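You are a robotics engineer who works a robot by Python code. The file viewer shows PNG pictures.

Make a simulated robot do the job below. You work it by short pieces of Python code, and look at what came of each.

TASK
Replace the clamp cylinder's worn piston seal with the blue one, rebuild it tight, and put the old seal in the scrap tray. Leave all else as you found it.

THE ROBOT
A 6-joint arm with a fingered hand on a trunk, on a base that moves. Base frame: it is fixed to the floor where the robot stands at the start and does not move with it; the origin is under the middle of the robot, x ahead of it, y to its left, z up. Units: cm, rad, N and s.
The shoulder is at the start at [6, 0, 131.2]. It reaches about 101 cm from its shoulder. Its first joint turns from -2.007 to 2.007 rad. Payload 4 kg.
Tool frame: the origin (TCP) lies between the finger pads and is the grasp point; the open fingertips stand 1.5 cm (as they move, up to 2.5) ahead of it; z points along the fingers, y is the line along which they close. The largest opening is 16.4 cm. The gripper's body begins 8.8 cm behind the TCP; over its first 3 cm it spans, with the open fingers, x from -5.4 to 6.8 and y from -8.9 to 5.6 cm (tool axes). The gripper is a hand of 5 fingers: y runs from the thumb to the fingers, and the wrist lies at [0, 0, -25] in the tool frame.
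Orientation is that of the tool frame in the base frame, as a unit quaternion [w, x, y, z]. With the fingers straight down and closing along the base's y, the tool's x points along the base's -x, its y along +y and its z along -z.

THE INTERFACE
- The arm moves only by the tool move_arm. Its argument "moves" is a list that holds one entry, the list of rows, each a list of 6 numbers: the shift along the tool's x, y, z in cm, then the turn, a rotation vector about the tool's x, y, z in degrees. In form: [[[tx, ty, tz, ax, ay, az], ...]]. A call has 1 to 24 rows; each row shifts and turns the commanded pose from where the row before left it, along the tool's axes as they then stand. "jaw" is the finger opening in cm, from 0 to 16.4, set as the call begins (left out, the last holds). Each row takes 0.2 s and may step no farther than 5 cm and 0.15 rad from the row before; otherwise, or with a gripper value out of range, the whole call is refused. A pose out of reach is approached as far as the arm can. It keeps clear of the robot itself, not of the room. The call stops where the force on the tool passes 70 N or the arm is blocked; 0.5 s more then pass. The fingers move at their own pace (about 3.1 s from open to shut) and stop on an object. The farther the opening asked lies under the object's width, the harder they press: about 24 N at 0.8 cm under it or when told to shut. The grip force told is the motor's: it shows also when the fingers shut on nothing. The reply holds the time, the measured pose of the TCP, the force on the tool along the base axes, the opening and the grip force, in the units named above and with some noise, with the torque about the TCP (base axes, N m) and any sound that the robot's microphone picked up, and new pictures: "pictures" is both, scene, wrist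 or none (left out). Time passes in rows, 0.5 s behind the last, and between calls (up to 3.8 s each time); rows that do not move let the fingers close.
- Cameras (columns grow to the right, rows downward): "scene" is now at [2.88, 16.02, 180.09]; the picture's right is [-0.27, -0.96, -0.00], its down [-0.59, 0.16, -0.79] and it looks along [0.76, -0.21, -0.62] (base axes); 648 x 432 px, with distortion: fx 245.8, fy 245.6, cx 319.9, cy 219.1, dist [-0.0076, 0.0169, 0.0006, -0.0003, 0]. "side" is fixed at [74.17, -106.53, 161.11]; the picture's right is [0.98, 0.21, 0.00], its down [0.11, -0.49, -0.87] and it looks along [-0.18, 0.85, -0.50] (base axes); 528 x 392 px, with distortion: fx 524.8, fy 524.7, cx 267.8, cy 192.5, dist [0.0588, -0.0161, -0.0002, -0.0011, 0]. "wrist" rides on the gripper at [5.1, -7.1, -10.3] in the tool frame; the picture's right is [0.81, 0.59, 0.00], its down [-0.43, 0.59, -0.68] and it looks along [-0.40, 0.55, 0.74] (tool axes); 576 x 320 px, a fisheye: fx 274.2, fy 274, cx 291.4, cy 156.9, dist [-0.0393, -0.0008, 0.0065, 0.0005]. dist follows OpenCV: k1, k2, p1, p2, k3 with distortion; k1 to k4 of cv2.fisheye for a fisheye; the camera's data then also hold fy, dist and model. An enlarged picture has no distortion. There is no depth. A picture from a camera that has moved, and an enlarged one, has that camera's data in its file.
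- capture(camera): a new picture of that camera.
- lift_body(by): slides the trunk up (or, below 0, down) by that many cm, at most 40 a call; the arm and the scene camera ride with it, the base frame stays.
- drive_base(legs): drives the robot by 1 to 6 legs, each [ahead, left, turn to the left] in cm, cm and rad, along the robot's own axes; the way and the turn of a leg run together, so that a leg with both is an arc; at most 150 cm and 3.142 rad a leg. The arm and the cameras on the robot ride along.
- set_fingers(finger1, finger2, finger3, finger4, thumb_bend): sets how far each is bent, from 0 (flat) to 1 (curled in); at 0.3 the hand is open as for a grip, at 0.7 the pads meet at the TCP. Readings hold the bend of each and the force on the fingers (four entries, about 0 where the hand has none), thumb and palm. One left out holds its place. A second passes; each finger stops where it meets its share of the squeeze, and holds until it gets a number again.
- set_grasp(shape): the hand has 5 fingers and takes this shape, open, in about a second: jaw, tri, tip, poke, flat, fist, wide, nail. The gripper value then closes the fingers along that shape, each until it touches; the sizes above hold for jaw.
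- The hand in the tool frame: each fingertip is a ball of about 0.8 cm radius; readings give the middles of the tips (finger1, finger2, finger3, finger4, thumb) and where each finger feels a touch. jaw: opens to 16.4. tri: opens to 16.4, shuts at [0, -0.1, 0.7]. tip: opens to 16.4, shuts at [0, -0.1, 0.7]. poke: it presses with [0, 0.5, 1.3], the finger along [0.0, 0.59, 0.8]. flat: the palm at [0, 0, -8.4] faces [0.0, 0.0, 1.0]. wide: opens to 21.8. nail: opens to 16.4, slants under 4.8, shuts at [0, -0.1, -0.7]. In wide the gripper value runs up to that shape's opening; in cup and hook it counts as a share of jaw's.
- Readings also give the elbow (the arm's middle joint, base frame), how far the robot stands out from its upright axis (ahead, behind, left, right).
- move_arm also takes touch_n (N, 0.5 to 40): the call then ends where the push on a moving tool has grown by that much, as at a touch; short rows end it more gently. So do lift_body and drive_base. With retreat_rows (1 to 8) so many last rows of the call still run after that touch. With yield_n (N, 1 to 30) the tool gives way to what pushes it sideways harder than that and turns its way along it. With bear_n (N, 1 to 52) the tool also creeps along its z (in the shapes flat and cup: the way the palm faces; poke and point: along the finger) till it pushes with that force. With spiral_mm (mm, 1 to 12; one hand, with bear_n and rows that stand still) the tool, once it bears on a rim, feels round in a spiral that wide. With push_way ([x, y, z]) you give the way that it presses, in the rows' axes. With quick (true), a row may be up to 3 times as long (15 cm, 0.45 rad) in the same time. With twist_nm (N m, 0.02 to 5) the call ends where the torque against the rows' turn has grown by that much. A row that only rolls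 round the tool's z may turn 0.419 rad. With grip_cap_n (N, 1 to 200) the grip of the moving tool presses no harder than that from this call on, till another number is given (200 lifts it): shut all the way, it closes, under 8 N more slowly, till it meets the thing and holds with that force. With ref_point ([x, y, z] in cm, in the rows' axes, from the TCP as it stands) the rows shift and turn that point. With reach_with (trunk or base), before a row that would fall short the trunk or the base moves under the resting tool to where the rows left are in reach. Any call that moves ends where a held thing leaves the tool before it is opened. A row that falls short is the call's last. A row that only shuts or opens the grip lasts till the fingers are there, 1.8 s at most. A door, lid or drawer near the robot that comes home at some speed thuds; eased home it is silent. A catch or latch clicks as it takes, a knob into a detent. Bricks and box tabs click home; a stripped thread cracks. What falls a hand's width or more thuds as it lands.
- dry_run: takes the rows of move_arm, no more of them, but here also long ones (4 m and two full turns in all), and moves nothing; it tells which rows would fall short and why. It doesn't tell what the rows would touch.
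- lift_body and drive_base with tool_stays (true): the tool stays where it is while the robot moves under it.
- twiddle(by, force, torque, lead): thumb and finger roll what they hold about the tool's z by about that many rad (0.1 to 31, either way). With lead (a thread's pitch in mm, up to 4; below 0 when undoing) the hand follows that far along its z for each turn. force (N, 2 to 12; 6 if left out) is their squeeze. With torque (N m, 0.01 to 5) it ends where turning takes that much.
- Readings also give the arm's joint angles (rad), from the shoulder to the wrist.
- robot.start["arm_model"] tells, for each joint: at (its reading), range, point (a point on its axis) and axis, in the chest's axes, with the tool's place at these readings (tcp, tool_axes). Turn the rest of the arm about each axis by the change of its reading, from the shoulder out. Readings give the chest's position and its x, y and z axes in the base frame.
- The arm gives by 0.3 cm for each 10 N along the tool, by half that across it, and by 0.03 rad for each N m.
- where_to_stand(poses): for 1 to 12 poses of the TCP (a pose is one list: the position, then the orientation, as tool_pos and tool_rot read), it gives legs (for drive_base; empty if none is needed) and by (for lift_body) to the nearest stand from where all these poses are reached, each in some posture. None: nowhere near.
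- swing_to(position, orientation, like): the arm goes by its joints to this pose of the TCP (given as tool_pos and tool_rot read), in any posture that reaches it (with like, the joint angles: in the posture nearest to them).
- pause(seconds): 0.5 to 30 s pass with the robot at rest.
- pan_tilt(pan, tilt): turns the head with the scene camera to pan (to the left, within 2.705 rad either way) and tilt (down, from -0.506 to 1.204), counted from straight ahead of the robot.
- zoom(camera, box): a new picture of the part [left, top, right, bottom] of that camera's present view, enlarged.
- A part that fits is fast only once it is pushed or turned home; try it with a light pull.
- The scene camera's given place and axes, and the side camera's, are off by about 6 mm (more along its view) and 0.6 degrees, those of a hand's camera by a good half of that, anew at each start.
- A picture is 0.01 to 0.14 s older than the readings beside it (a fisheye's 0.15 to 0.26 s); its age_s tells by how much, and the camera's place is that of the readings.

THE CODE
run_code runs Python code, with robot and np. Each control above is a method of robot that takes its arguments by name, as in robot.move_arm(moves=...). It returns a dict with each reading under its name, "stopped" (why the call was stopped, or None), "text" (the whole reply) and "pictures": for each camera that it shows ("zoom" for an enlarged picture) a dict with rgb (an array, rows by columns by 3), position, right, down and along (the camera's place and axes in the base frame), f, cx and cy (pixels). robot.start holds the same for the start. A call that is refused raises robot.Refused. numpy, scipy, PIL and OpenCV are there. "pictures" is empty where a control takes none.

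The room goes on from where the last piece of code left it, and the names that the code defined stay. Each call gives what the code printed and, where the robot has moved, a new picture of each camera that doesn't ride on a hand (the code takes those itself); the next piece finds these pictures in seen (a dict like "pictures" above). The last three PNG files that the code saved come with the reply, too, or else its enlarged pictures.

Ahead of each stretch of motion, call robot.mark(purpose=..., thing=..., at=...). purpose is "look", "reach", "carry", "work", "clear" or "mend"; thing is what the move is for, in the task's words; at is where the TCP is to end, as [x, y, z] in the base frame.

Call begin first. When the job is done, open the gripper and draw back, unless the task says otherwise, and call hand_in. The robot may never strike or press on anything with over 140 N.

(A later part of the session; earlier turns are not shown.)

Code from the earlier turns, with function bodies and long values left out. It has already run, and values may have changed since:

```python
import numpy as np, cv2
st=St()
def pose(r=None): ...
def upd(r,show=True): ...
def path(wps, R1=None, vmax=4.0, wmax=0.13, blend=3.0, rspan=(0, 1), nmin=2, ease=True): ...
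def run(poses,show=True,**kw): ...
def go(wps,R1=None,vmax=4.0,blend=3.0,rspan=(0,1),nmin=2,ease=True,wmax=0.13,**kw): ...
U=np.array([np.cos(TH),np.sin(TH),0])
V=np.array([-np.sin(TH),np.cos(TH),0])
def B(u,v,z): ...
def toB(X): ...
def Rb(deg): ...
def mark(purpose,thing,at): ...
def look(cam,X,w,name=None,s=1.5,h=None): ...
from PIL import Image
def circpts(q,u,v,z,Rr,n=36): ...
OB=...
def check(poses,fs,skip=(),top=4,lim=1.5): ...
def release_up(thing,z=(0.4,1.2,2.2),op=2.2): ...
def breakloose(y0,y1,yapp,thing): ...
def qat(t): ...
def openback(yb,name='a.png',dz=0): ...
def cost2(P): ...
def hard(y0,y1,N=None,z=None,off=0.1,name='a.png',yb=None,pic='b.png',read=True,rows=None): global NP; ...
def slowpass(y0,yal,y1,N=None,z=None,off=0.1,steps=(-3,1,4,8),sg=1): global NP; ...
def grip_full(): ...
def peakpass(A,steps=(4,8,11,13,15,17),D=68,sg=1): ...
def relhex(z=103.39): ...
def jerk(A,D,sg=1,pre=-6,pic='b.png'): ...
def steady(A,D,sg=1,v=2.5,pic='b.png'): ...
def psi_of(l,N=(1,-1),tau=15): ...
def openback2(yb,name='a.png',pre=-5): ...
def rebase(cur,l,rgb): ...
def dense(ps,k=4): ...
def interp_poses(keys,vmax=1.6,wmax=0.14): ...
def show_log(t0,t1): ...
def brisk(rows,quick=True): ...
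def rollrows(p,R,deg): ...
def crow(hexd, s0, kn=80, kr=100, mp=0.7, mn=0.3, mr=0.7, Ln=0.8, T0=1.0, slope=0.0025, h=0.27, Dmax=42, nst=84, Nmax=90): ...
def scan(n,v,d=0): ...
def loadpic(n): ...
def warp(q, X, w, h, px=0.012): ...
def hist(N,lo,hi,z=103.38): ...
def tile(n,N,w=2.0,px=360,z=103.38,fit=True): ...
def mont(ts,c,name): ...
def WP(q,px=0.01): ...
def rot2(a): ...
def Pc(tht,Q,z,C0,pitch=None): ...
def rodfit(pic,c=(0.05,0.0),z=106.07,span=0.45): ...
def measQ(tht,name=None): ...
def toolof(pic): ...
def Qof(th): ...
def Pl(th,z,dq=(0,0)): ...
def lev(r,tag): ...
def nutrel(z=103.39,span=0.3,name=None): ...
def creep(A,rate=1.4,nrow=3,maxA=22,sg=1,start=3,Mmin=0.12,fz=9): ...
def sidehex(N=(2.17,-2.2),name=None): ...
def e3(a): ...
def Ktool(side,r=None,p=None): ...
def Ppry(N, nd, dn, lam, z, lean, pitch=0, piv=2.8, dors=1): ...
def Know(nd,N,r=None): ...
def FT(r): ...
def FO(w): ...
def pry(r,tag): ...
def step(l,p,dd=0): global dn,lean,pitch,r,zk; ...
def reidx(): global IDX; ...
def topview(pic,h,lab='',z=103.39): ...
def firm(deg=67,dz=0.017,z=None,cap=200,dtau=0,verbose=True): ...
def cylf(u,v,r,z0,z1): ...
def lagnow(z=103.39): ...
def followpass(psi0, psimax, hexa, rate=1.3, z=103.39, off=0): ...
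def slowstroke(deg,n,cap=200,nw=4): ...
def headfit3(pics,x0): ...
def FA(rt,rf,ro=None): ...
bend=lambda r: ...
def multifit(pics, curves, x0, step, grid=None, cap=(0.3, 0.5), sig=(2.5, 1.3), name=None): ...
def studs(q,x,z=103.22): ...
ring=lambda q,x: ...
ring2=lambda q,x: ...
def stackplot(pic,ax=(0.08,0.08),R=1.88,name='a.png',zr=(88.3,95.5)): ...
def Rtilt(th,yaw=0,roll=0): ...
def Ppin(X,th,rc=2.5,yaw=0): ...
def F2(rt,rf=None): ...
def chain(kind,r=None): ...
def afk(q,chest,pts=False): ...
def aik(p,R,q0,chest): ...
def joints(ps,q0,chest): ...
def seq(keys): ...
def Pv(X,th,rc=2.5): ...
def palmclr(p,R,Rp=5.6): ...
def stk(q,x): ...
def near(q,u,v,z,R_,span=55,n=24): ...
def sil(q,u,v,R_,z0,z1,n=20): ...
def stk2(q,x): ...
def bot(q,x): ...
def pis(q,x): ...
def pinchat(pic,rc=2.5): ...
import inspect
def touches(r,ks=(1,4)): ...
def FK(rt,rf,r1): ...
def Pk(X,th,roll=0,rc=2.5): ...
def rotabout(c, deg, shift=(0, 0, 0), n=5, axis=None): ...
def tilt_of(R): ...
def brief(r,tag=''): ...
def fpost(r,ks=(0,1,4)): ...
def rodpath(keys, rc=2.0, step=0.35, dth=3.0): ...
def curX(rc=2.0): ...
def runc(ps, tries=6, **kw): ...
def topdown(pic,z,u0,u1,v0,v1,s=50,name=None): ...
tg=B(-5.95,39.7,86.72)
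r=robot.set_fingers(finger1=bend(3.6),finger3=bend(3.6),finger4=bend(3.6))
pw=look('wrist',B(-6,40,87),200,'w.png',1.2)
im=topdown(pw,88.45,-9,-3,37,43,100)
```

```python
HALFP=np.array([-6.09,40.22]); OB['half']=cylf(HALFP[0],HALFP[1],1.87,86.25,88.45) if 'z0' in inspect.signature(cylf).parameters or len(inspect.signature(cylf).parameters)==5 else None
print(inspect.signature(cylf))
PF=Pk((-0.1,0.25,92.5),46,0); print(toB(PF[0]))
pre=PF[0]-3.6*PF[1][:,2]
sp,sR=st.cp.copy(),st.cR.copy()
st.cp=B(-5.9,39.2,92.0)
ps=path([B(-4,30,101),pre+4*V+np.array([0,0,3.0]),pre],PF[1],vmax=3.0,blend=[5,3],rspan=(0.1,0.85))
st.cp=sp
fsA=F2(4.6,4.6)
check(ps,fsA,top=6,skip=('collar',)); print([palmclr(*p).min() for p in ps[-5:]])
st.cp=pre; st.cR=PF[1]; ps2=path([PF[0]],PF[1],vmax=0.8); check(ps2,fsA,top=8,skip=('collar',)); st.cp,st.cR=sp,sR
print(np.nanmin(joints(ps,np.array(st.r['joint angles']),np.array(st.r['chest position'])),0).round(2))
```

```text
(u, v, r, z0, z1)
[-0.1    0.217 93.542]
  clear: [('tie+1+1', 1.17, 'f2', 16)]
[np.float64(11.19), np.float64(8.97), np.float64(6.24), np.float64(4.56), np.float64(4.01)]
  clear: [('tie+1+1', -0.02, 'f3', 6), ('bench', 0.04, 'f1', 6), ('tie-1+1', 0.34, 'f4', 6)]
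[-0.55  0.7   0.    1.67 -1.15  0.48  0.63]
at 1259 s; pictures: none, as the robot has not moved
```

```python
PF=Pk((-0.08,0.15,92.48),46,-1); pre=PF[0]-3.6*PF[1][:,2]
mark('clear','upper piston half',B(-5.9,39.2,92.0))
r=go([B(-5.95,39.6,89.5),B(-5.9,39.2,92.0)],vmax=2.5,blend=1,show=False); brief(r)
mark('reach','worn piston seal',PF[0])
r=robot.set_fingers(finger1=0,finger3=0,finger4=0,finger2=bend(4.6),thumb_bend=bend(4.6)); upd(r,False)
r=go([B(-4,30,101),pre+4*V+np.array([0,0,3.0]),pre],PF[1],vmax=3.0,blend=[5,3],rspan=(0.1,0.85),show=False); brief(r); fpost(r,range(5))
pw=look('wrist',B(0,0,92),220,'w.png',1.2)
a=look('side',B(0,0,93),70,'a.png',1.2)
i2=stackplot(pw,ax=(0.0,0.05),name='b.png')
```

```text
1259.9 F [0.4, -0.9, 0.2] ff [0.0, 0.0, 0.1, 0.0, 0.1] b [0.56, 0.5, 0.56, 0.56, 0.5] [-5.72 42.67 91.27] [-0.95 40.53 91.27] [-10.33  40.51  91.2 ] 
 1265.1 F [0.1, -0.2, -0.4] ff [0.1, 0.0, 0.0, 0.1, 0.0] b [0.05, 0.51, 0.0, 0.0, 0.51] [ 0.05 11.36 88.43] [ 4.33  3.1  94.7 ] [-4.63  3.11 94.64] 
     |1 b0.05 r11.68 l-0.01 z-0.97 F0.1 |2 b0.51 r4.70 l-0.06 z0.67 F0.0 |3 b0.0 r11.70 l-0.04 z-1.12 F0.0 |4 b0.0 r11.77 l-0.07 z-1.16 F0.1 |5 b0.51 r4.71 l-0.06 z0.71 F0.0
at 1265 s; pictures: scene, side, w.png, a.png, b.png
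```

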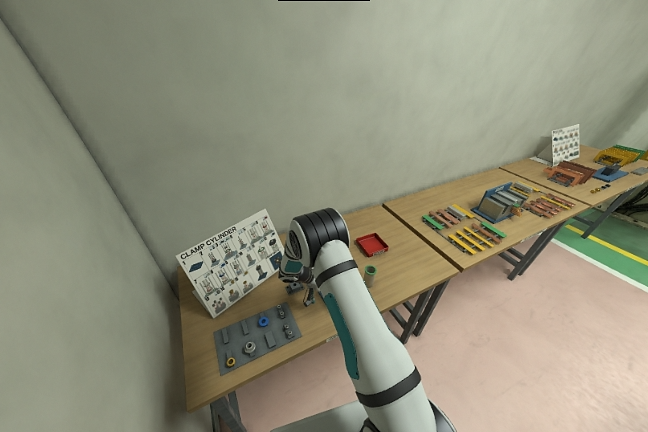

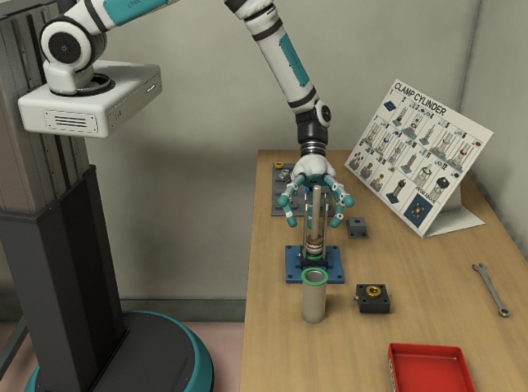

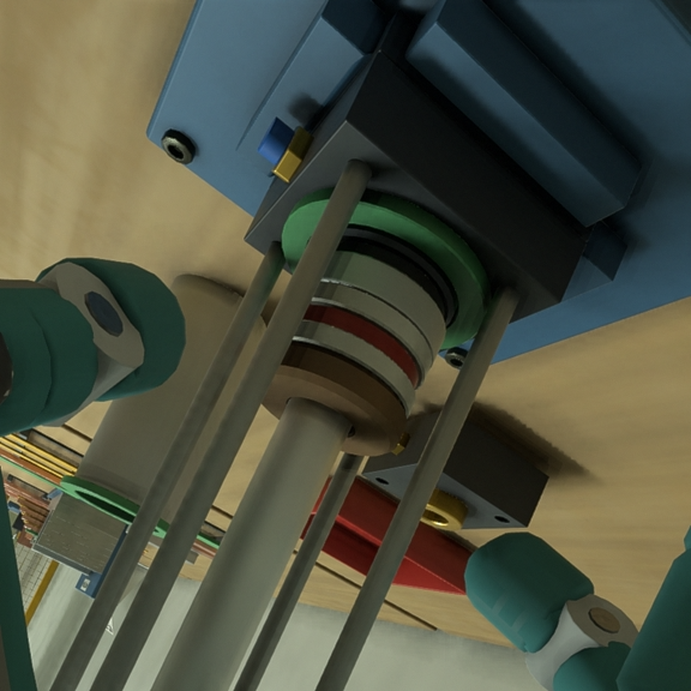

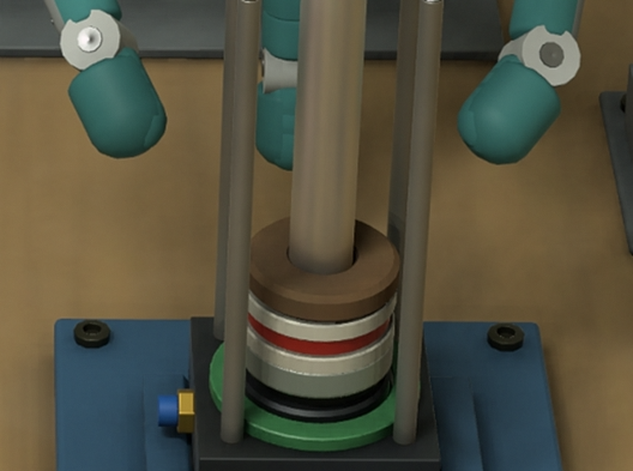

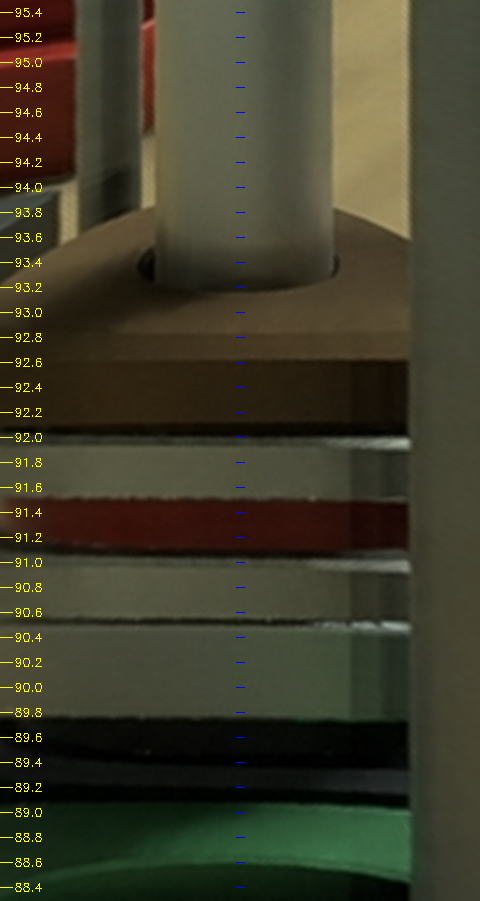

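```python
REF_SEAL=(pw,a)
r=go([PF[0]],PF[1],vmax=0.7,show=False,touch_n=7); brief(r); fpost(r,range(5)); touches(r,(0,1,4))
if r['stopped']: st.cp,st.cR=pose(r)
pw=look('wrist',B(0,0,92),220,'w.png',1.2)
a=look('side',B(0,0,93),70,'a.png',1.2)
```

```text
1267.4 F [0.7, 0.5, 1.2] ff [0.1, 0.0, 1.1, 0.1, 0.1] b [0.05, 0.51, 0.09, 0.0, 0.51] [ 0.14  8.71 85.95] [ 4.41  0.44 92.23] [-4.54  0.47 92.18] 
     |1 b0.05 r11.68 l-0.01 z-0.97 F0.1 |2 b0.51 r4.70 l-0.06 z0.67 F0.0 |3 b0.09 r11.45 l0.02 z-0.96 F1.1 |4 b0.0 r11.77 l-0.07 z-1.16 F0.1 |5 b0.51 r4.71 l-0.06 z0.71 F0.1
     |1: F0.1 tip[ 0.14  8.71 85.95] |2: F0.0 tip[ 4.41  0.44 92.23] |3: F1.1 c[  2.4   2.1 102.5] |5: F0.1 tip[-4.54  0.47 92.18]
at 1267 s; pictures: scene, side, w.png, a.png
```

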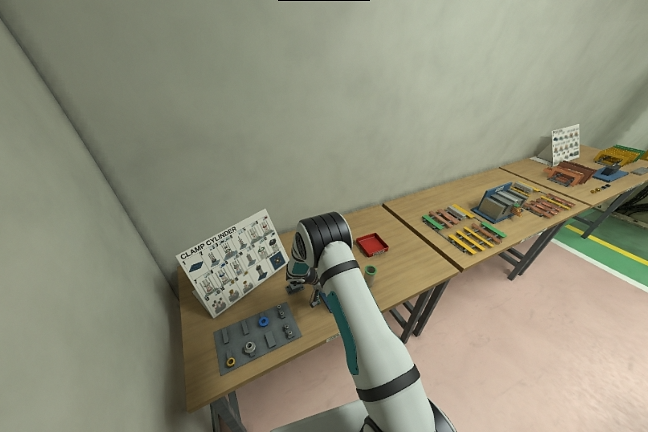

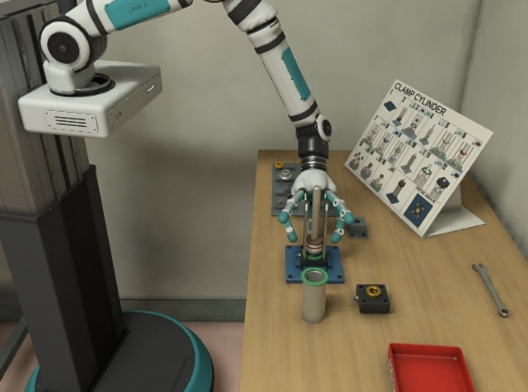

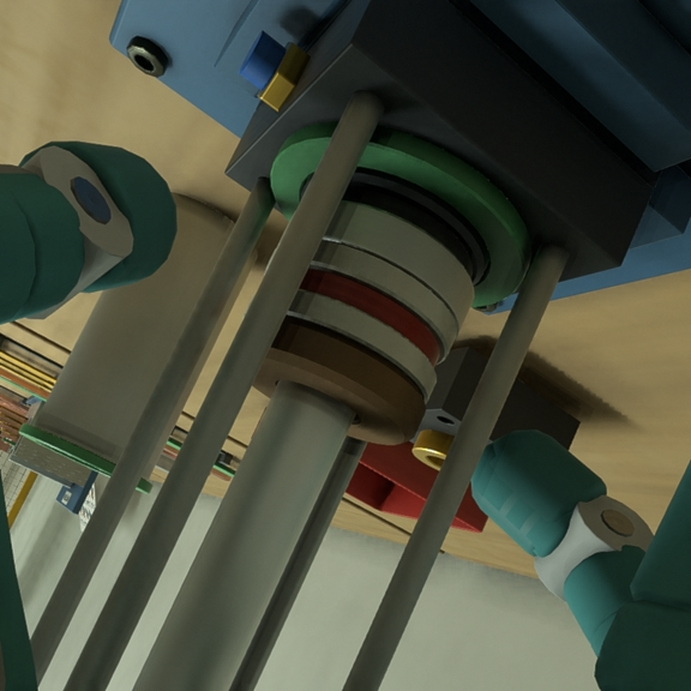

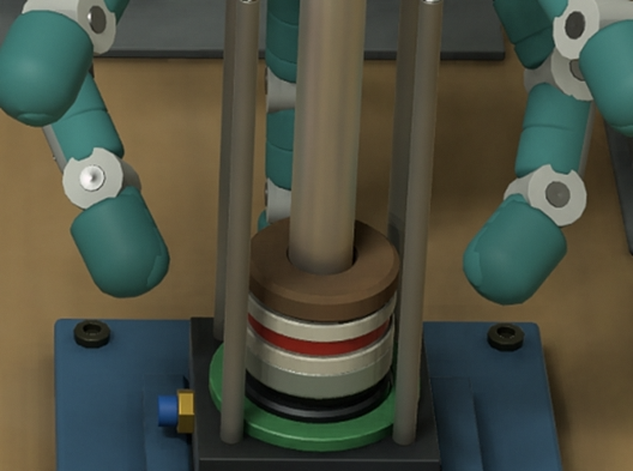

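```python
r=go([st.cp+np.array([0,0,-0.22])],vmax=0.3,ease=False,show=False); brief(r)
r=robot.set_fingers(finger2=bend(1.6),thumb_bend=bend(2.3)); upd(r,False); brief(r); fpost(r,(1,4))
r=robot.pause(seconds=0.6); upd(r,False); brief(r); fpost(r,(1,4)); touches(r)
pw=look('wrist',B(0,0,92),200,'w.png',1.2)
a=look('side',B(0,0,92.5),55,'a.png',1.2)
```

```text
1268.3 F [1.5, 2.0, 2.2] ff [1.2, 0.0, 2.0, 0.0, 0.0] b [0.05, 0.51, 0.0, 0.0, 0.51] [ 0.06  8.73 85.74] [ 4.35  0.47 92.01] [-4.61  0.49 91.97] 
 1269.6 F [0.9, 1.2, 1.2] ff [0.1, 0.3, 1.3, 0.0, 0.3] b [0.08, 0.61, 0.09, 0.0, 0.62] [ 0.05  8.68 85.92] [ 2.29 -0.22 92.43] [-2.44  0.03 92.45] 
     |2 b0.61 r2.50 l0.10 z0.89 F0.3 |5 b0.62 r2.45 l0.01 z0.72 F0.3
 1270.5 F [3.7, 0.3, 1.1] ff [0.6, 8.3, 0.7, 0.0, 6.0] b [0.0, 0.65, 0.0, 0.0, 0.62] [ 0.21  8.96 85.75] [ 1.55 -0.28 92.63] [-2.57  0.01 92.4 ] 
     |2 b0.65 r1.71 l0.02 z0.81 F8.3 |5 b0.62 r2.62 l-0.01 z0.77 F6.0
     |1: F0.6 c[-0.3  9.5 84.9] |2: F8.3 tip[ 1.55 -0.28 92.63] c[ 1.37 -0.27 92.55] |3: F0.7 c[  2.4   2.2 102.3] |5: F6.0 tip[-2.57  0.01 92.4 ] c[-2.38  0.   92.33]
at 1271 s; pictures: scene, side, w.png, a.png
```

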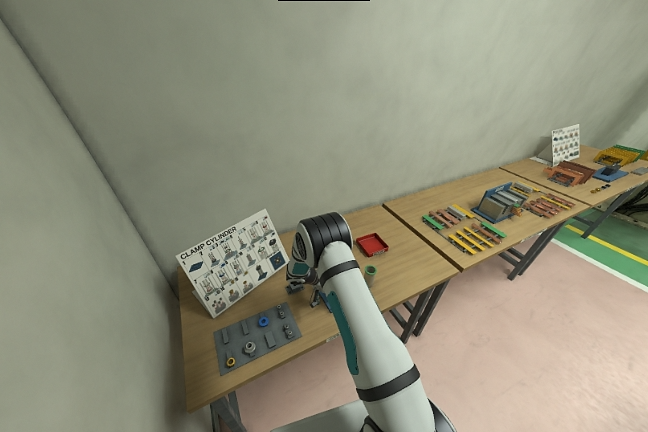

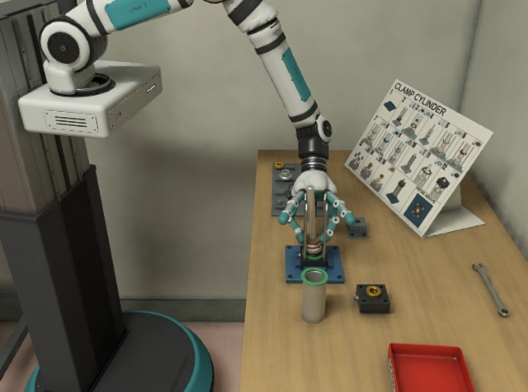

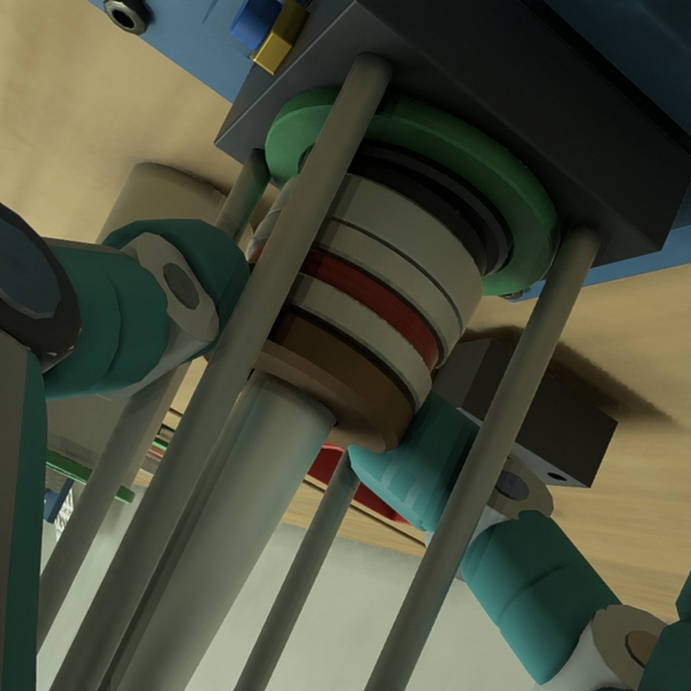

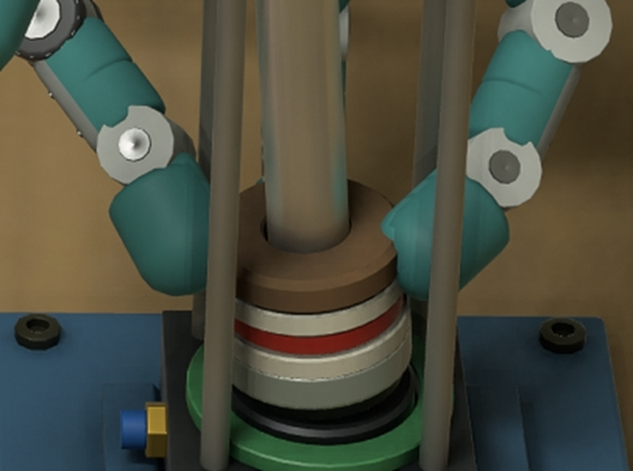

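```python
p0=st.cp.copy(); R0=st.cR.copy()
tgt=p0+0.4*U+np.array([0,0,0.6]); mark('work','worn piston seal',tgt)
ps=[(p0+0.4*U*min(1,(i+1)/3)+np.array([0,0,0.6*max(0,(i-1))/5]),R0) for i in range(7)]
r=run(ps+[ps[-1]]*2,show=False); brief(r); fpost(r,(1,4)); touches(r)
if r['stopped']: st.cp,st.cR=pose(r)
pw=look('wrist',B(0,0,92),200,'w.png',1.2)
a=look('side',B(0,0,92.5),55,'a.png',1.2)
```

```text
1272.4 F [-1.6, -0.4, -0.3] ff [0.1, 7.0, 0.0, 0.8, 8.0] b [0.06, 0.64, 0.02, 0.11, 0.61] [ 0.48  8.65 86.46] [ 2.24 -0.54 93.29] [-1.94  0.1  93.19] 
     |2 b0.64 r1.96 l0.28 z0.84 F7.0 |5 b0.61 r2.37 l0.04 z0.45 F8.0
     |2: F7.0 tip[ 2.24 -0.54 93.29] c[ 1.95 -0.46 93.29] |4: F0.8 c[ -2.3   2.2 102.8] |5: F8.0 tip[-1.94  0.1  93.19] c[-1.78  0.01 93.1 ]
at 1272 s; pictures: scene, side, w.png, a.png
```

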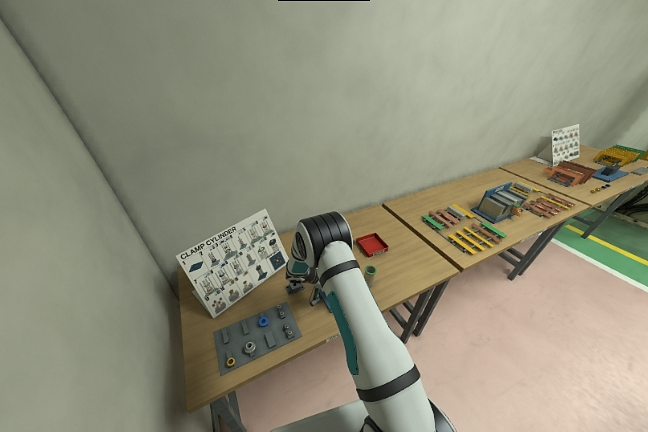

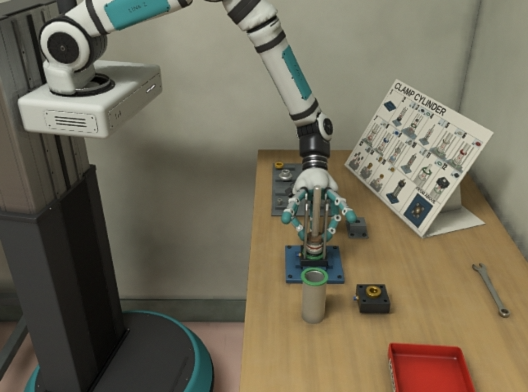

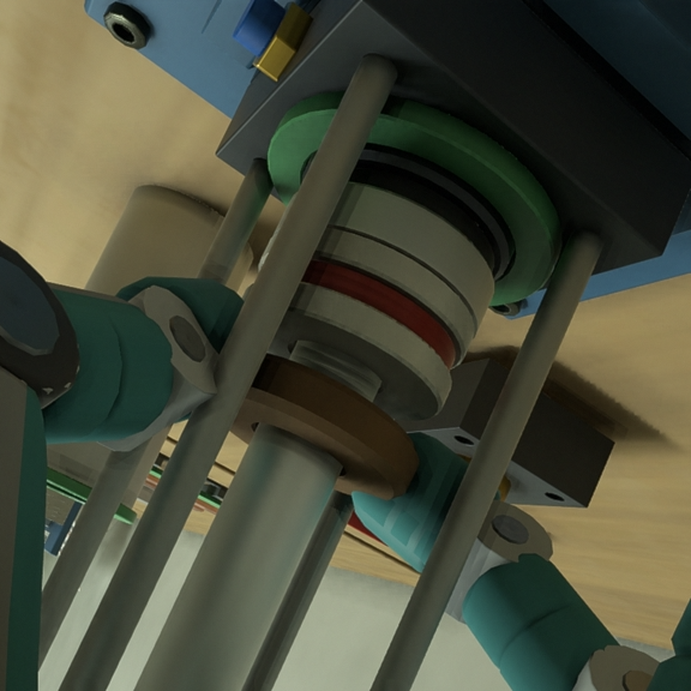

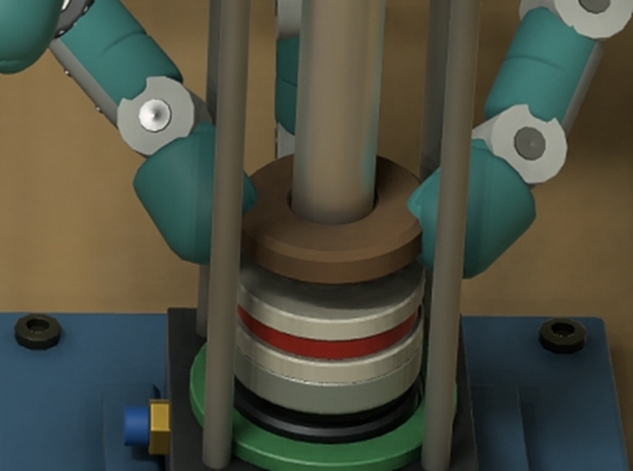

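```python
p0=st.cp.copy(); tg=p0-0.08*U+0.12*V+np.array([0,0,5.0]); mark('carry','worn piston seal',tg+np.array([0,0,11]))
r=run(path([tg],vmax=0.5),show=False,touch_n=2.4); brief(r); fpost(r,(1,4)); touches(r)
if r['stopped']: st.cp,st.cR=pose(r)
pw=look('wrist',B(0,0,96),260,'w.png',1.2)
a=look('side',B(0,0,95),70,'a.png',1.2)
```

```text
1275.2 F [0.7, -0.2, -0.2] ff [0.1, 7.3, 0.0, 0.1, 7.0] b [0.06, 0.64, 0.02, 0.04, 0.62] [ 0.48  9.   91.4 ] [ 2.01  0.15 97.84] [-2.23  0.28 97.98] 
     |2 b0.64 r1.90 l-0.28 z0.86 F7.3 |5 b0.62 r2.64 l-0.06 z0.68 F7.0
     |2: F7.3 tip[ 2.01  0.15 97.84] c[ 1.82  0.24 97.91] |5: F7.0 tip[-2.23  0.28 97.98] c[-1.84  0.36 97.97]
at 1275 s; pictures: scene, side, w.png, a.png
```

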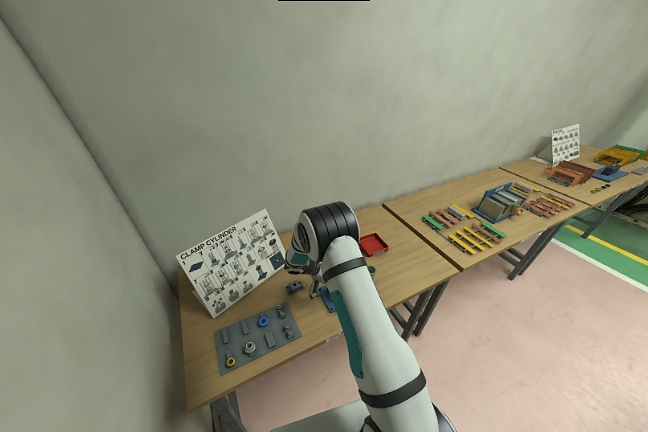

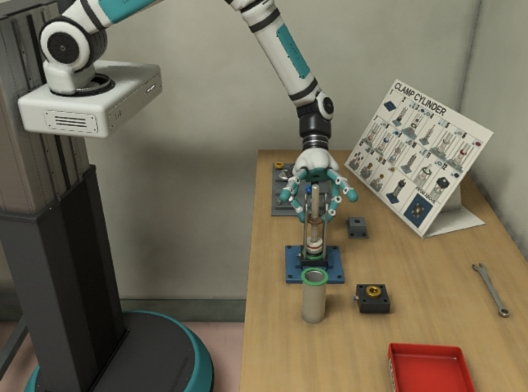

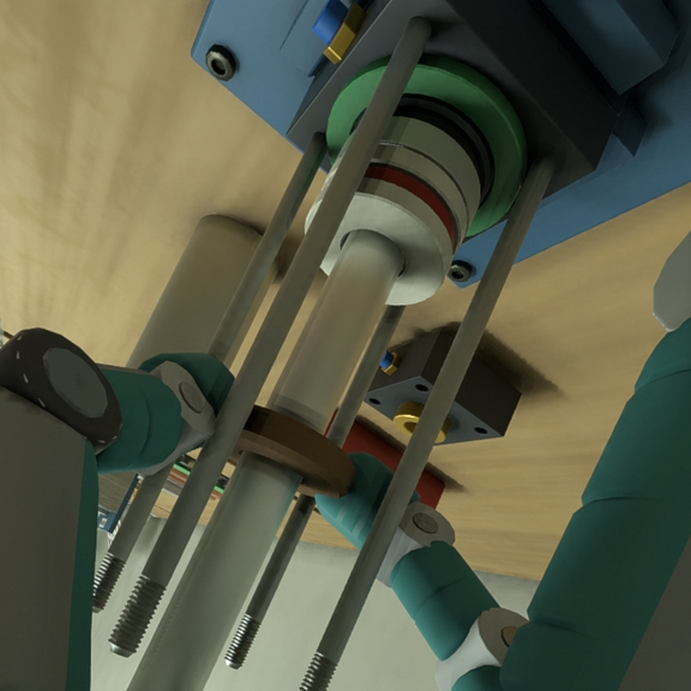

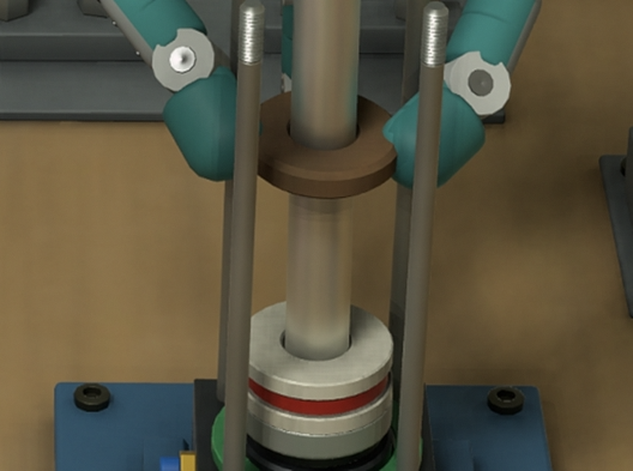

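```python
tg=st.cp+np.array([0,0,10.8]); mark('carry','worn piston seal',tg)
r=run(path([tg],vmax=0.5),show=False,touch_n=2.6); brief(r); fpost(r,(1,4)); touches(r)
if r['stopped']: st.cp,st.cR=pose(r)
pw=look('wrist',st.cp,260,'w.png',1.2)
a=look('side',B(0,0,100),130,'a.png',1.3)
```

```text
1280.9 F [-0.5, 0.8, 0.6] ff [0.1, 7.3, 0.0, 0.0, 7.3] b [0.06, 0.64, 0.02, 0.04, 0.62] [  0.37   8.73 102.44] [  1.9   -0.11 108.88] [ -2.35   0.02 109.02] 
     |2 b0.64 r1.90 l-0.28 z0.86 F7.3 |5 b0.62 r2.64 l-0.06 z0.68 F7.3
     |2: F7.3 tip[  1.9   -0.11 108.88] c[  1.75  -0.1  108.97] |5: F7.3 tip[ -2.35   0.02 109.02] c[ -1.97   0.02 108.95]
at 1281 s; pictures: scene, side, w.png, a.png
```

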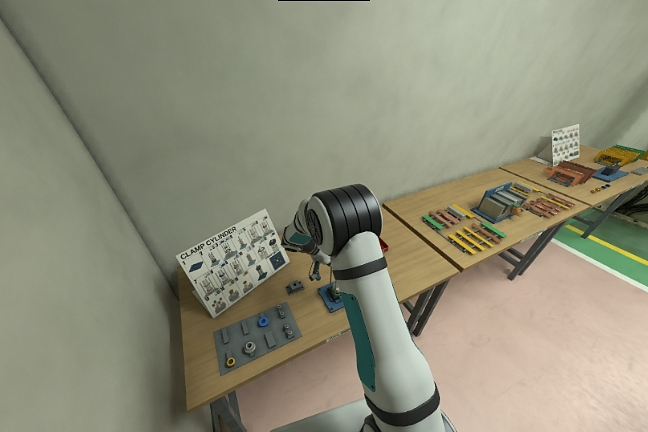

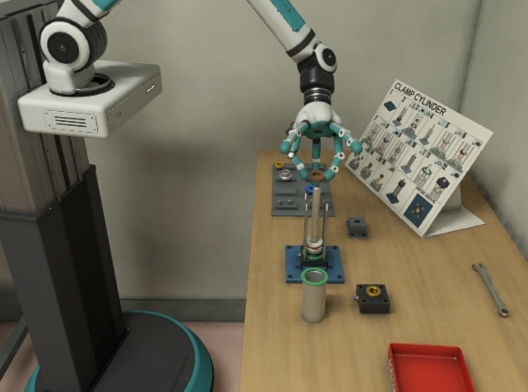

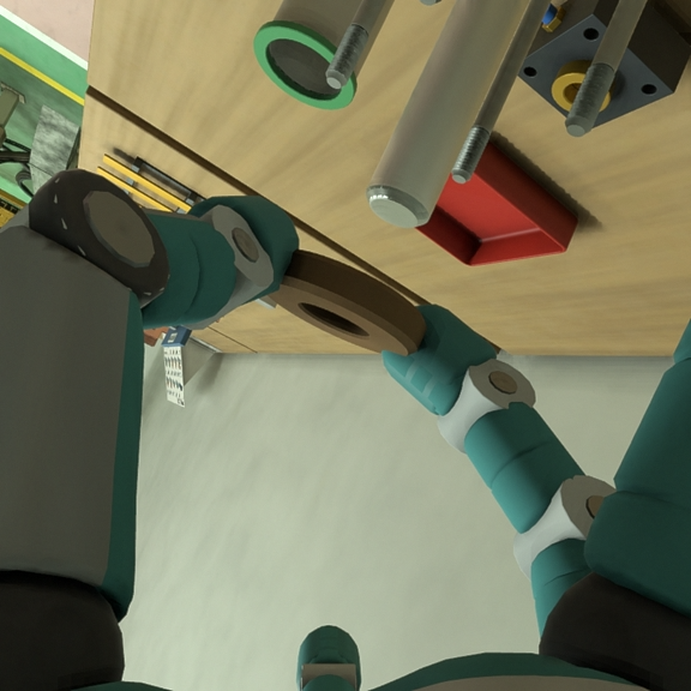

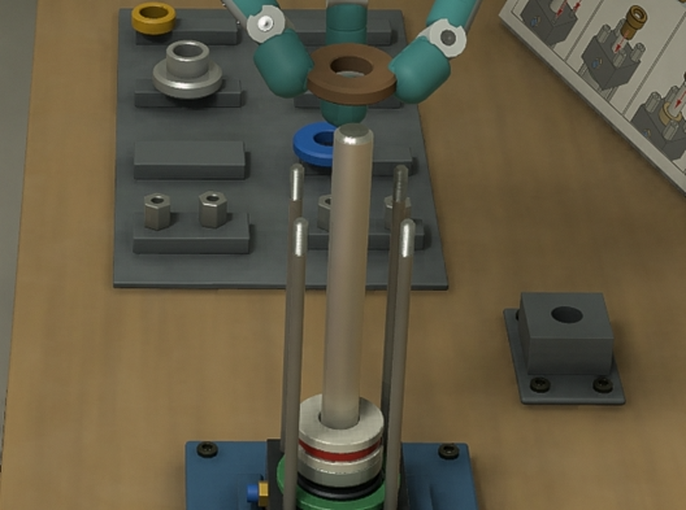

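```python
def Pw(X,th,yaw,rc=2.3): return Ppin(X,th,rc,yaw)
q0=np.array(st.r['joint angles']); ch=np.array(st.r['chest position'])
for th in (10,20,28,35):
    P=Pw((-6.6,32.5,87.4),th,0)
    ps=path([st.cp+8*V+np.array([0,0,1.0]),P[0]+np.array([0,0,9.0]),P[0]],P[1],vmax=3.0,blend=[4,4],rspan=(0.08,0.8))
    Q=joints(ps,q0,ch); print(th,len(ps),Q[-1].round(2),np.nanmin(Q[:,5]).round(2),np.nanmax(np.abs(np.diff(Q,axis=0)),0).round(2)); check(ps,F2(2.6,1.9),top=6)
```

```text
10 21 [-0.45  0.89  0.    1.97 -0.35  0.13 -0.66] 0.13 [0.04 0.06 0.   0.05 0.23 0.07 0.32]
  clear: [('ribN1', 0.52, 'f2', 20), ('mat', 1.49, 'f5', 20)]
20 20 [-0.48  0.88  0.    2.08 -2.58  0.18  1.6 ] 0.1 [0.04 0.07 0.   0.06 0.37 0.08 0.36]
  clear: [('ribN1', 0.54, 'f2', 19), ('mat', 1.48, 'f5', 19)]
28 20 [-0.51  0.89  0.    2.15 -2.77  0.4   1.81] 0.26 [0.04 0.08 0.   0.07 0.3  0.08 0.19]
  clear: [('ribN1', 0.56, 'f2', 19), ('bench', 1.14, 'f1', 19), ('mat', 1.47, 'f5', 19)]
35 20 [-0.53  0.93  0.    2.2  -2.81  0.6   1.88] 0.45 [0.04 0.08 0.   0.07 0.22 0.07 0.11]
  clear: [('ribN1', 0.57, 'f2', 19), ('bench', 0.65, 'f1', 19), ('mat', 1.46, 'f5', 19)]
at 1281 s; pictures: none, as the robot has not moved
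```

```python
f=np.array(st.r['fingertips']); cT=(f[1]+f[4])/2; print(cT)
R1=Rb(-18); Pn_=B(-5.5,32.5,89.3)-R1@cT
ps=path([st.cp+8*V+np.array([0,0,1.0]),Pn_+np.array([0,0,7.0]),Pn_],R1,vmax=3.0,blend=[4,4],rspan=(0.08,0.85))
Q=joints(ps,q0,ch); print(Q[-1].round(2),np.nanmin(Q[:,5]).round(2),np.nanmax(np.abs(np.diff(Q,axis=0)),0).round(2)); c1=check(ps,F2(2.6,1.9),top=6)
check([(Pn_-np.array([0,0,2.3])-0.7*U,R1)],F2(2.6,1.9),top=6)
assert c1>0.8
mark('carry','worn piston seal',Pn_-np.array([0,0,2.0]))
r=run(ps,show=False); brief(r); fpost(r,(1,4))
if r['stopped']: st.cp,st.cR=pose(r)
pw=look('wrist',B(-4,32.5,87),300,'w.png',1.3)
a=look('side',B(-4,32.5,88),70,'a.png',1.2)
```

```text
[ 0.64  -0.635  0.77 ]
[-0.43  0.9   0.    1.81  0.    0.44 -1.02] 0.44 [0.04 0.06 0.   0.04 0.13 0.06 0.21]
  clear: > 1.5
  clear: [('ribN1', 0.37, 'f5', 0), ('park2', 0.41, 'f4', 0), ('half', 1.11, 'f2', 0), ('mat', 1.18, 'f2', 0), ('bench', 1.35, 'f2', 0)]
 1285.2 F [0.4, 0.0, 0.3] ff [0.1, 7.4, 0.0, 0.1, 7.2] b [0.06, 0.64, 0.02, 0.04, 0.62] [-16.31  32.74  91.24] [-5.55 34.44 89.33] [-5.47 30.2  89.53] 
     |2 b0.64 r1.90 l-0.28 z0.86 F7.4 |5 b0.62 r2.64 l-0.06 z0.68 F7.2
at 1285 s; pictures: scene, side, w.png, a.png
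```

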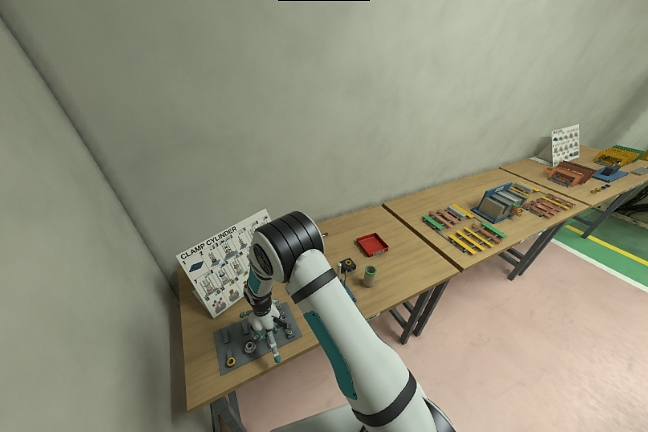

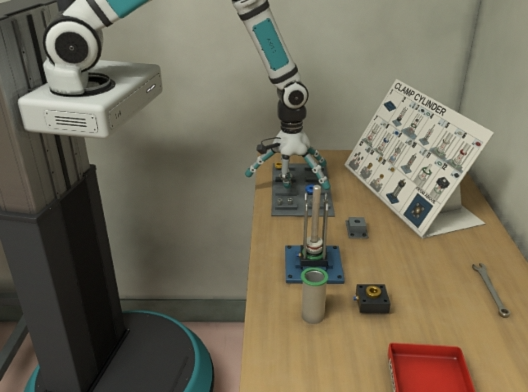

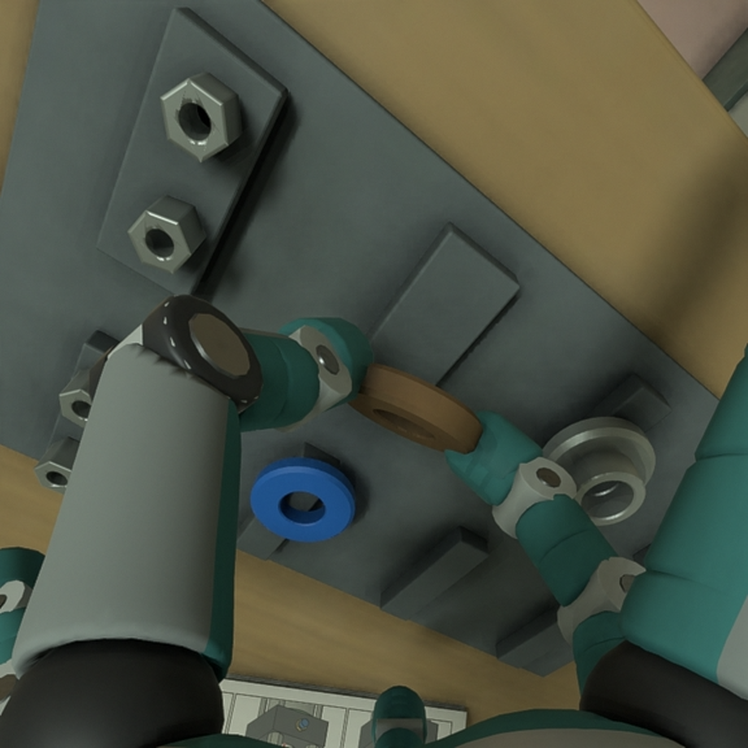

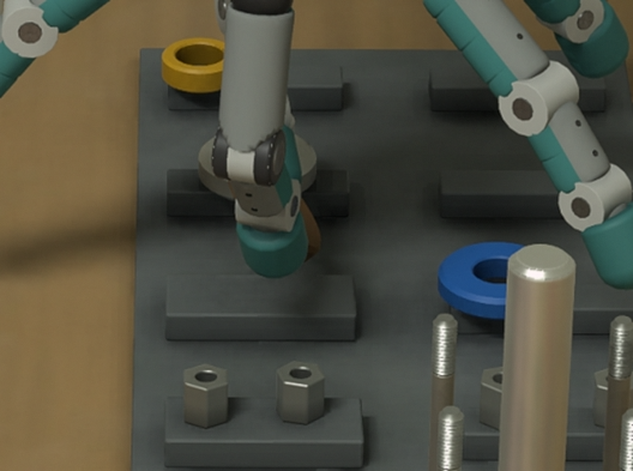

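```python
def br(im,k=1.5): return np.clip(im.astype(float)*k,0,255).astype(np.uint8)
i1=br(topdown(pw,86.25,-10.5,-2,22.5,36,60)); i2=br(topdown(pw,87.05,-1.5,5,22.5,36,60))
Image.fromarray(np.hstack([i1,i2])).save('a.png')
sealc=lambda q,x:[circpts(q,x[0],x[1],x[2],0.86,48)[:2],circpts(q,x[0],x[1],x[2],1.72,60)[:2]]
pb=look('wrist',B(1.5,32.6,87),70,None,1)
print(multifit([pb],lambda q,x:sealc(q,[x[0],x[1],87.05]),[1.5,32.6],[0.05,0.05],[np.arange(-0.4,0.41,0.1)]*2,name='b.png'))
```

```text
Traceback (most recent call last):
  File "code359", line 6, in <module>
    print(multifit([pb],lambda q,x:sealc(q,[x[0],x[1],87.05]),[1.5,32.6],[0.05,0.05],[np.arange(-0.4,0.41,0.1)]*2,name='b.png'))
          ~~~~~~~~^^^^^^^^^^^^^^^^^^^^^^^^^^^^^^^^^^^^^^^^^^^^^^^^^^^^^^^^^^^^^^^^^^^^^^^^^^^^^^^^^^^^^^^^^^^^^^^^^^^^^^^^^^^^^
  File "code272", line 16, in multifit
    Gs=[grads(p,sig[1]) for p in pics]; o=min((nm(lambda x:sc(x,Gs,cap[1]),s[1],step) for s in S),key=lambda o:o.fun)
                                          ~~~^^^^^^^^^^^^^^^^^^^^^^^^^^^^^^^^^^^^^^^^^^^^^^^^^^^^^^^^^^^^^^^^^^^^^^^^
  File "code272", line 16, in <genexpr>
    Gs=[grads(p,sig[1]) for p in pics]; o=min((nm(lambda x:sc(x,Gs,cap[1]),s[1],step) for s in S),key=lambda o:o.fun)
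                                               ~~^^^^^^^^^^^^^^^^^^^^^^^^^^^^^^^^^^^^
TypeError: 'str' object is not callable
at 1285 s; pictures: a.png
```

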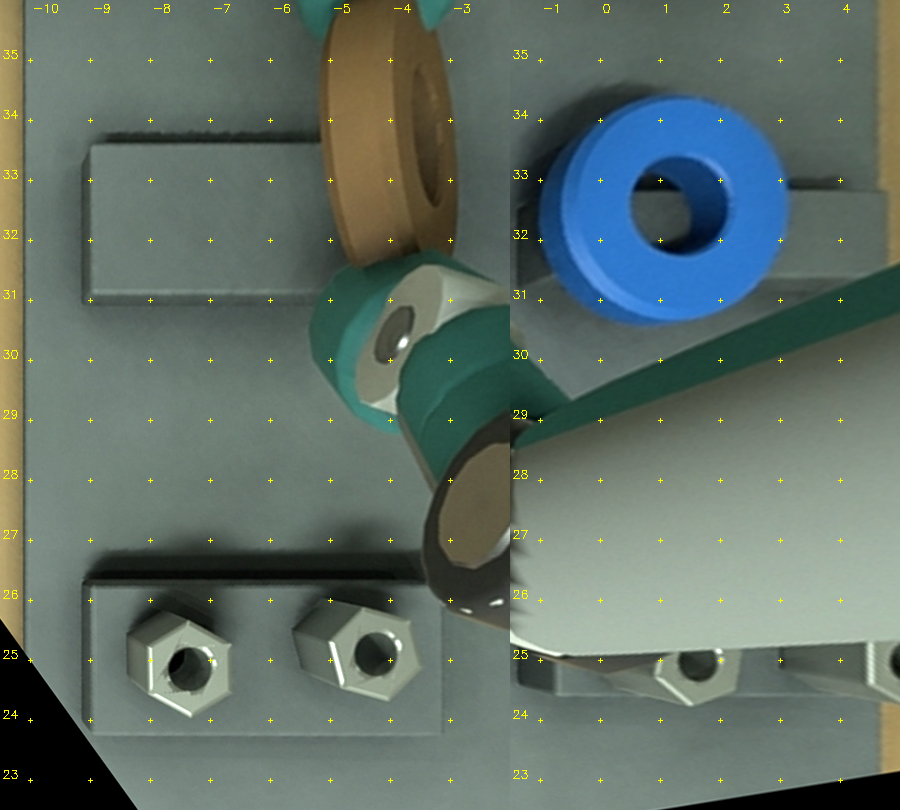

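```python
from scipy.optimize import minimize as _min
def nm(f,x0,step):
    x0=np.array(x0,float); S=np.vstack([x0,x0+np.diag(np.array(step,float))]); return _min(f,x0,method='Nelder-Mead',options=dict(initial_simplex=S,xatol=1e-3,fatol=1e-5,maxfev=800))
print(multifit([pb],lambda q,x:sealc(q,[x[0],x[1],87.05]),[1.4,32.6],[0.05,0.05],[np.arange(-0.4,0.41,0.1)]*2,name='b.png'))
tg=st.cp+0.05*V+np.array([0,0,-1.75]); 
r=run(path([tg],vmax=0.25,ease=False),show=False,touch_n=1.8); brief(r); fpost(r,(1,4))
if r['stopped']: st.cp,st.cR=pose(r)[0],R1
a=look('side',B(-5,32.5,88),50,'a.png',1.2)
pw=look('wrist',st.cp,200,'w.png',1.2)
```

```text
(array([ 1.388, 32.585]), np.float64(0.269))
 1287.6 F [0.2, -0.5, 0.8] ff [0.1, 7.6, 0.0, 0.0, 8.0] b [0.06, 0.64, 0.02, 0.04, 0.62] [-16.32  32.81  89.71] [-5.57 34.5  87.8 ] [-5.5  30.25 88.  ] stopped in row 8: the force on the tool changed by as much as was asked; the commanded pose now lies on the row's line, as far along as the tool got
     |2 b0.64 r1.90 l-0.28 z0.86 F7.6 |5 b0.62 r2.64 l-0.06 z0.68 F8.0
at 1288 s; pictures: scene, side, b.png, a.png, w.png
```

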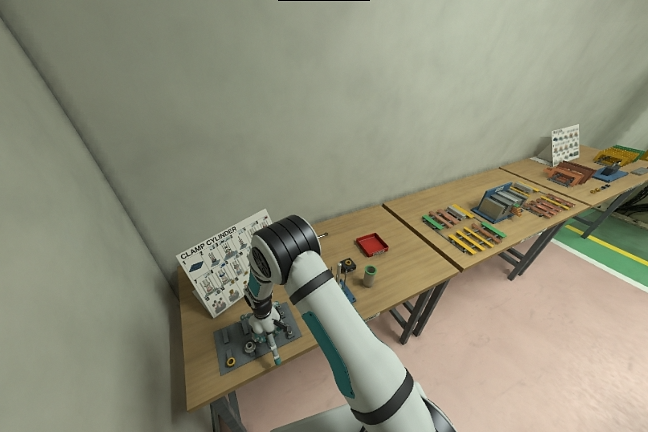

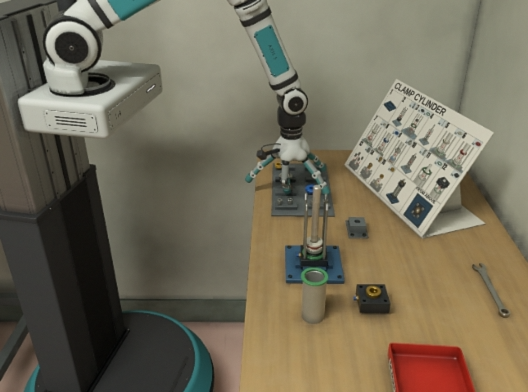

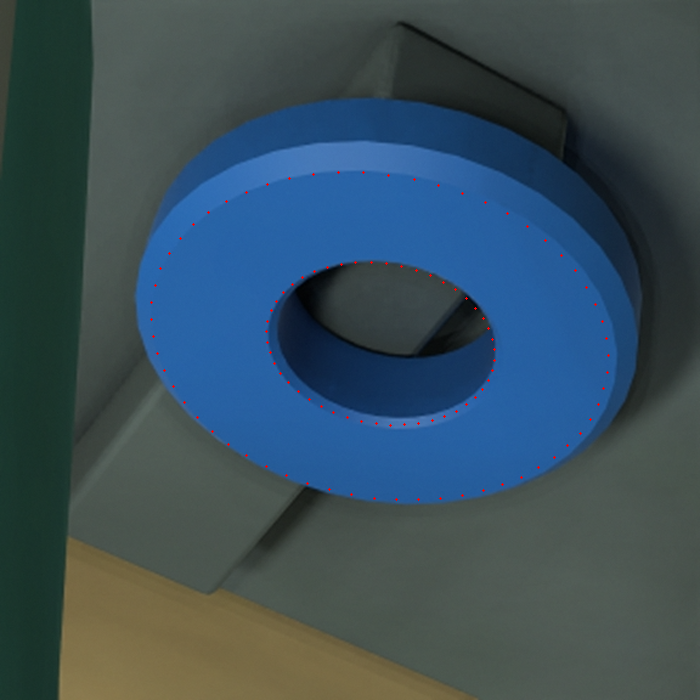

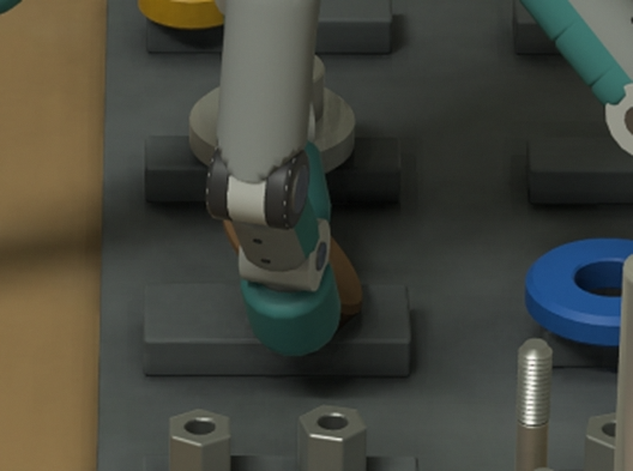

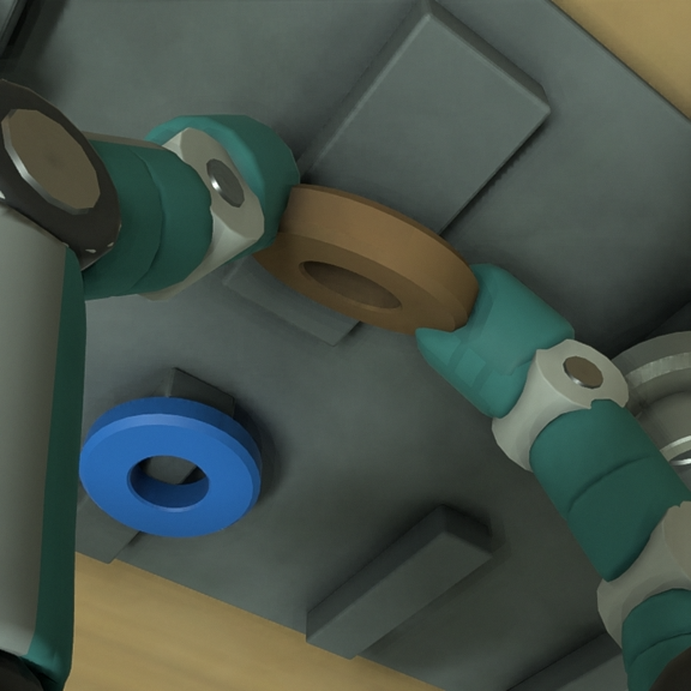

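```python
p0=st.cp.copy(); ps=[]
for t in np.linspace(64,24,8)[1:]:
    ps.append((p0+U*(-1.85*np.cos(np.radians(t))+1.85*np.cos(np.radians(64)))+np.array([0,0,1.85*(np.sin(np.radians(t))-np.sin(np.radians(64)))]),R1))
mark('carry','worn piston seal',ps[-1][0])
r=run(ps,show=False,touch_n=9); brief(r); fpost(r,(1,4)); print(r['moment'])
if r['stopped']: st.cp,st.cR=pose(r)[0],R1
a=look('side',B(-5,32.5,88),50,'a.png',1.2)
pw=look('wrist',st.cp,200,'w.png',1.2)
```

```text
1289.5 F [0.8, -0.6, 1.5] ff [0.0, 7.7, 0.0, 0.1, 7.9] b [0.06, 0.64, 0.02, 0.04, 0.62] [-17.25  32.79  88.75] [-6.49 34.47 86.84] [-6.42 30.22 87.04] 
     |2 b0.64 r1.90 l-0.28 z0.86 F7.7 |5 b0.62 r2.64 l-0.06 z0.68 F7.9
[-0.02, -0.01, 0.0]
at 1290 s; pictures: scene, side, a.png, w.png
```

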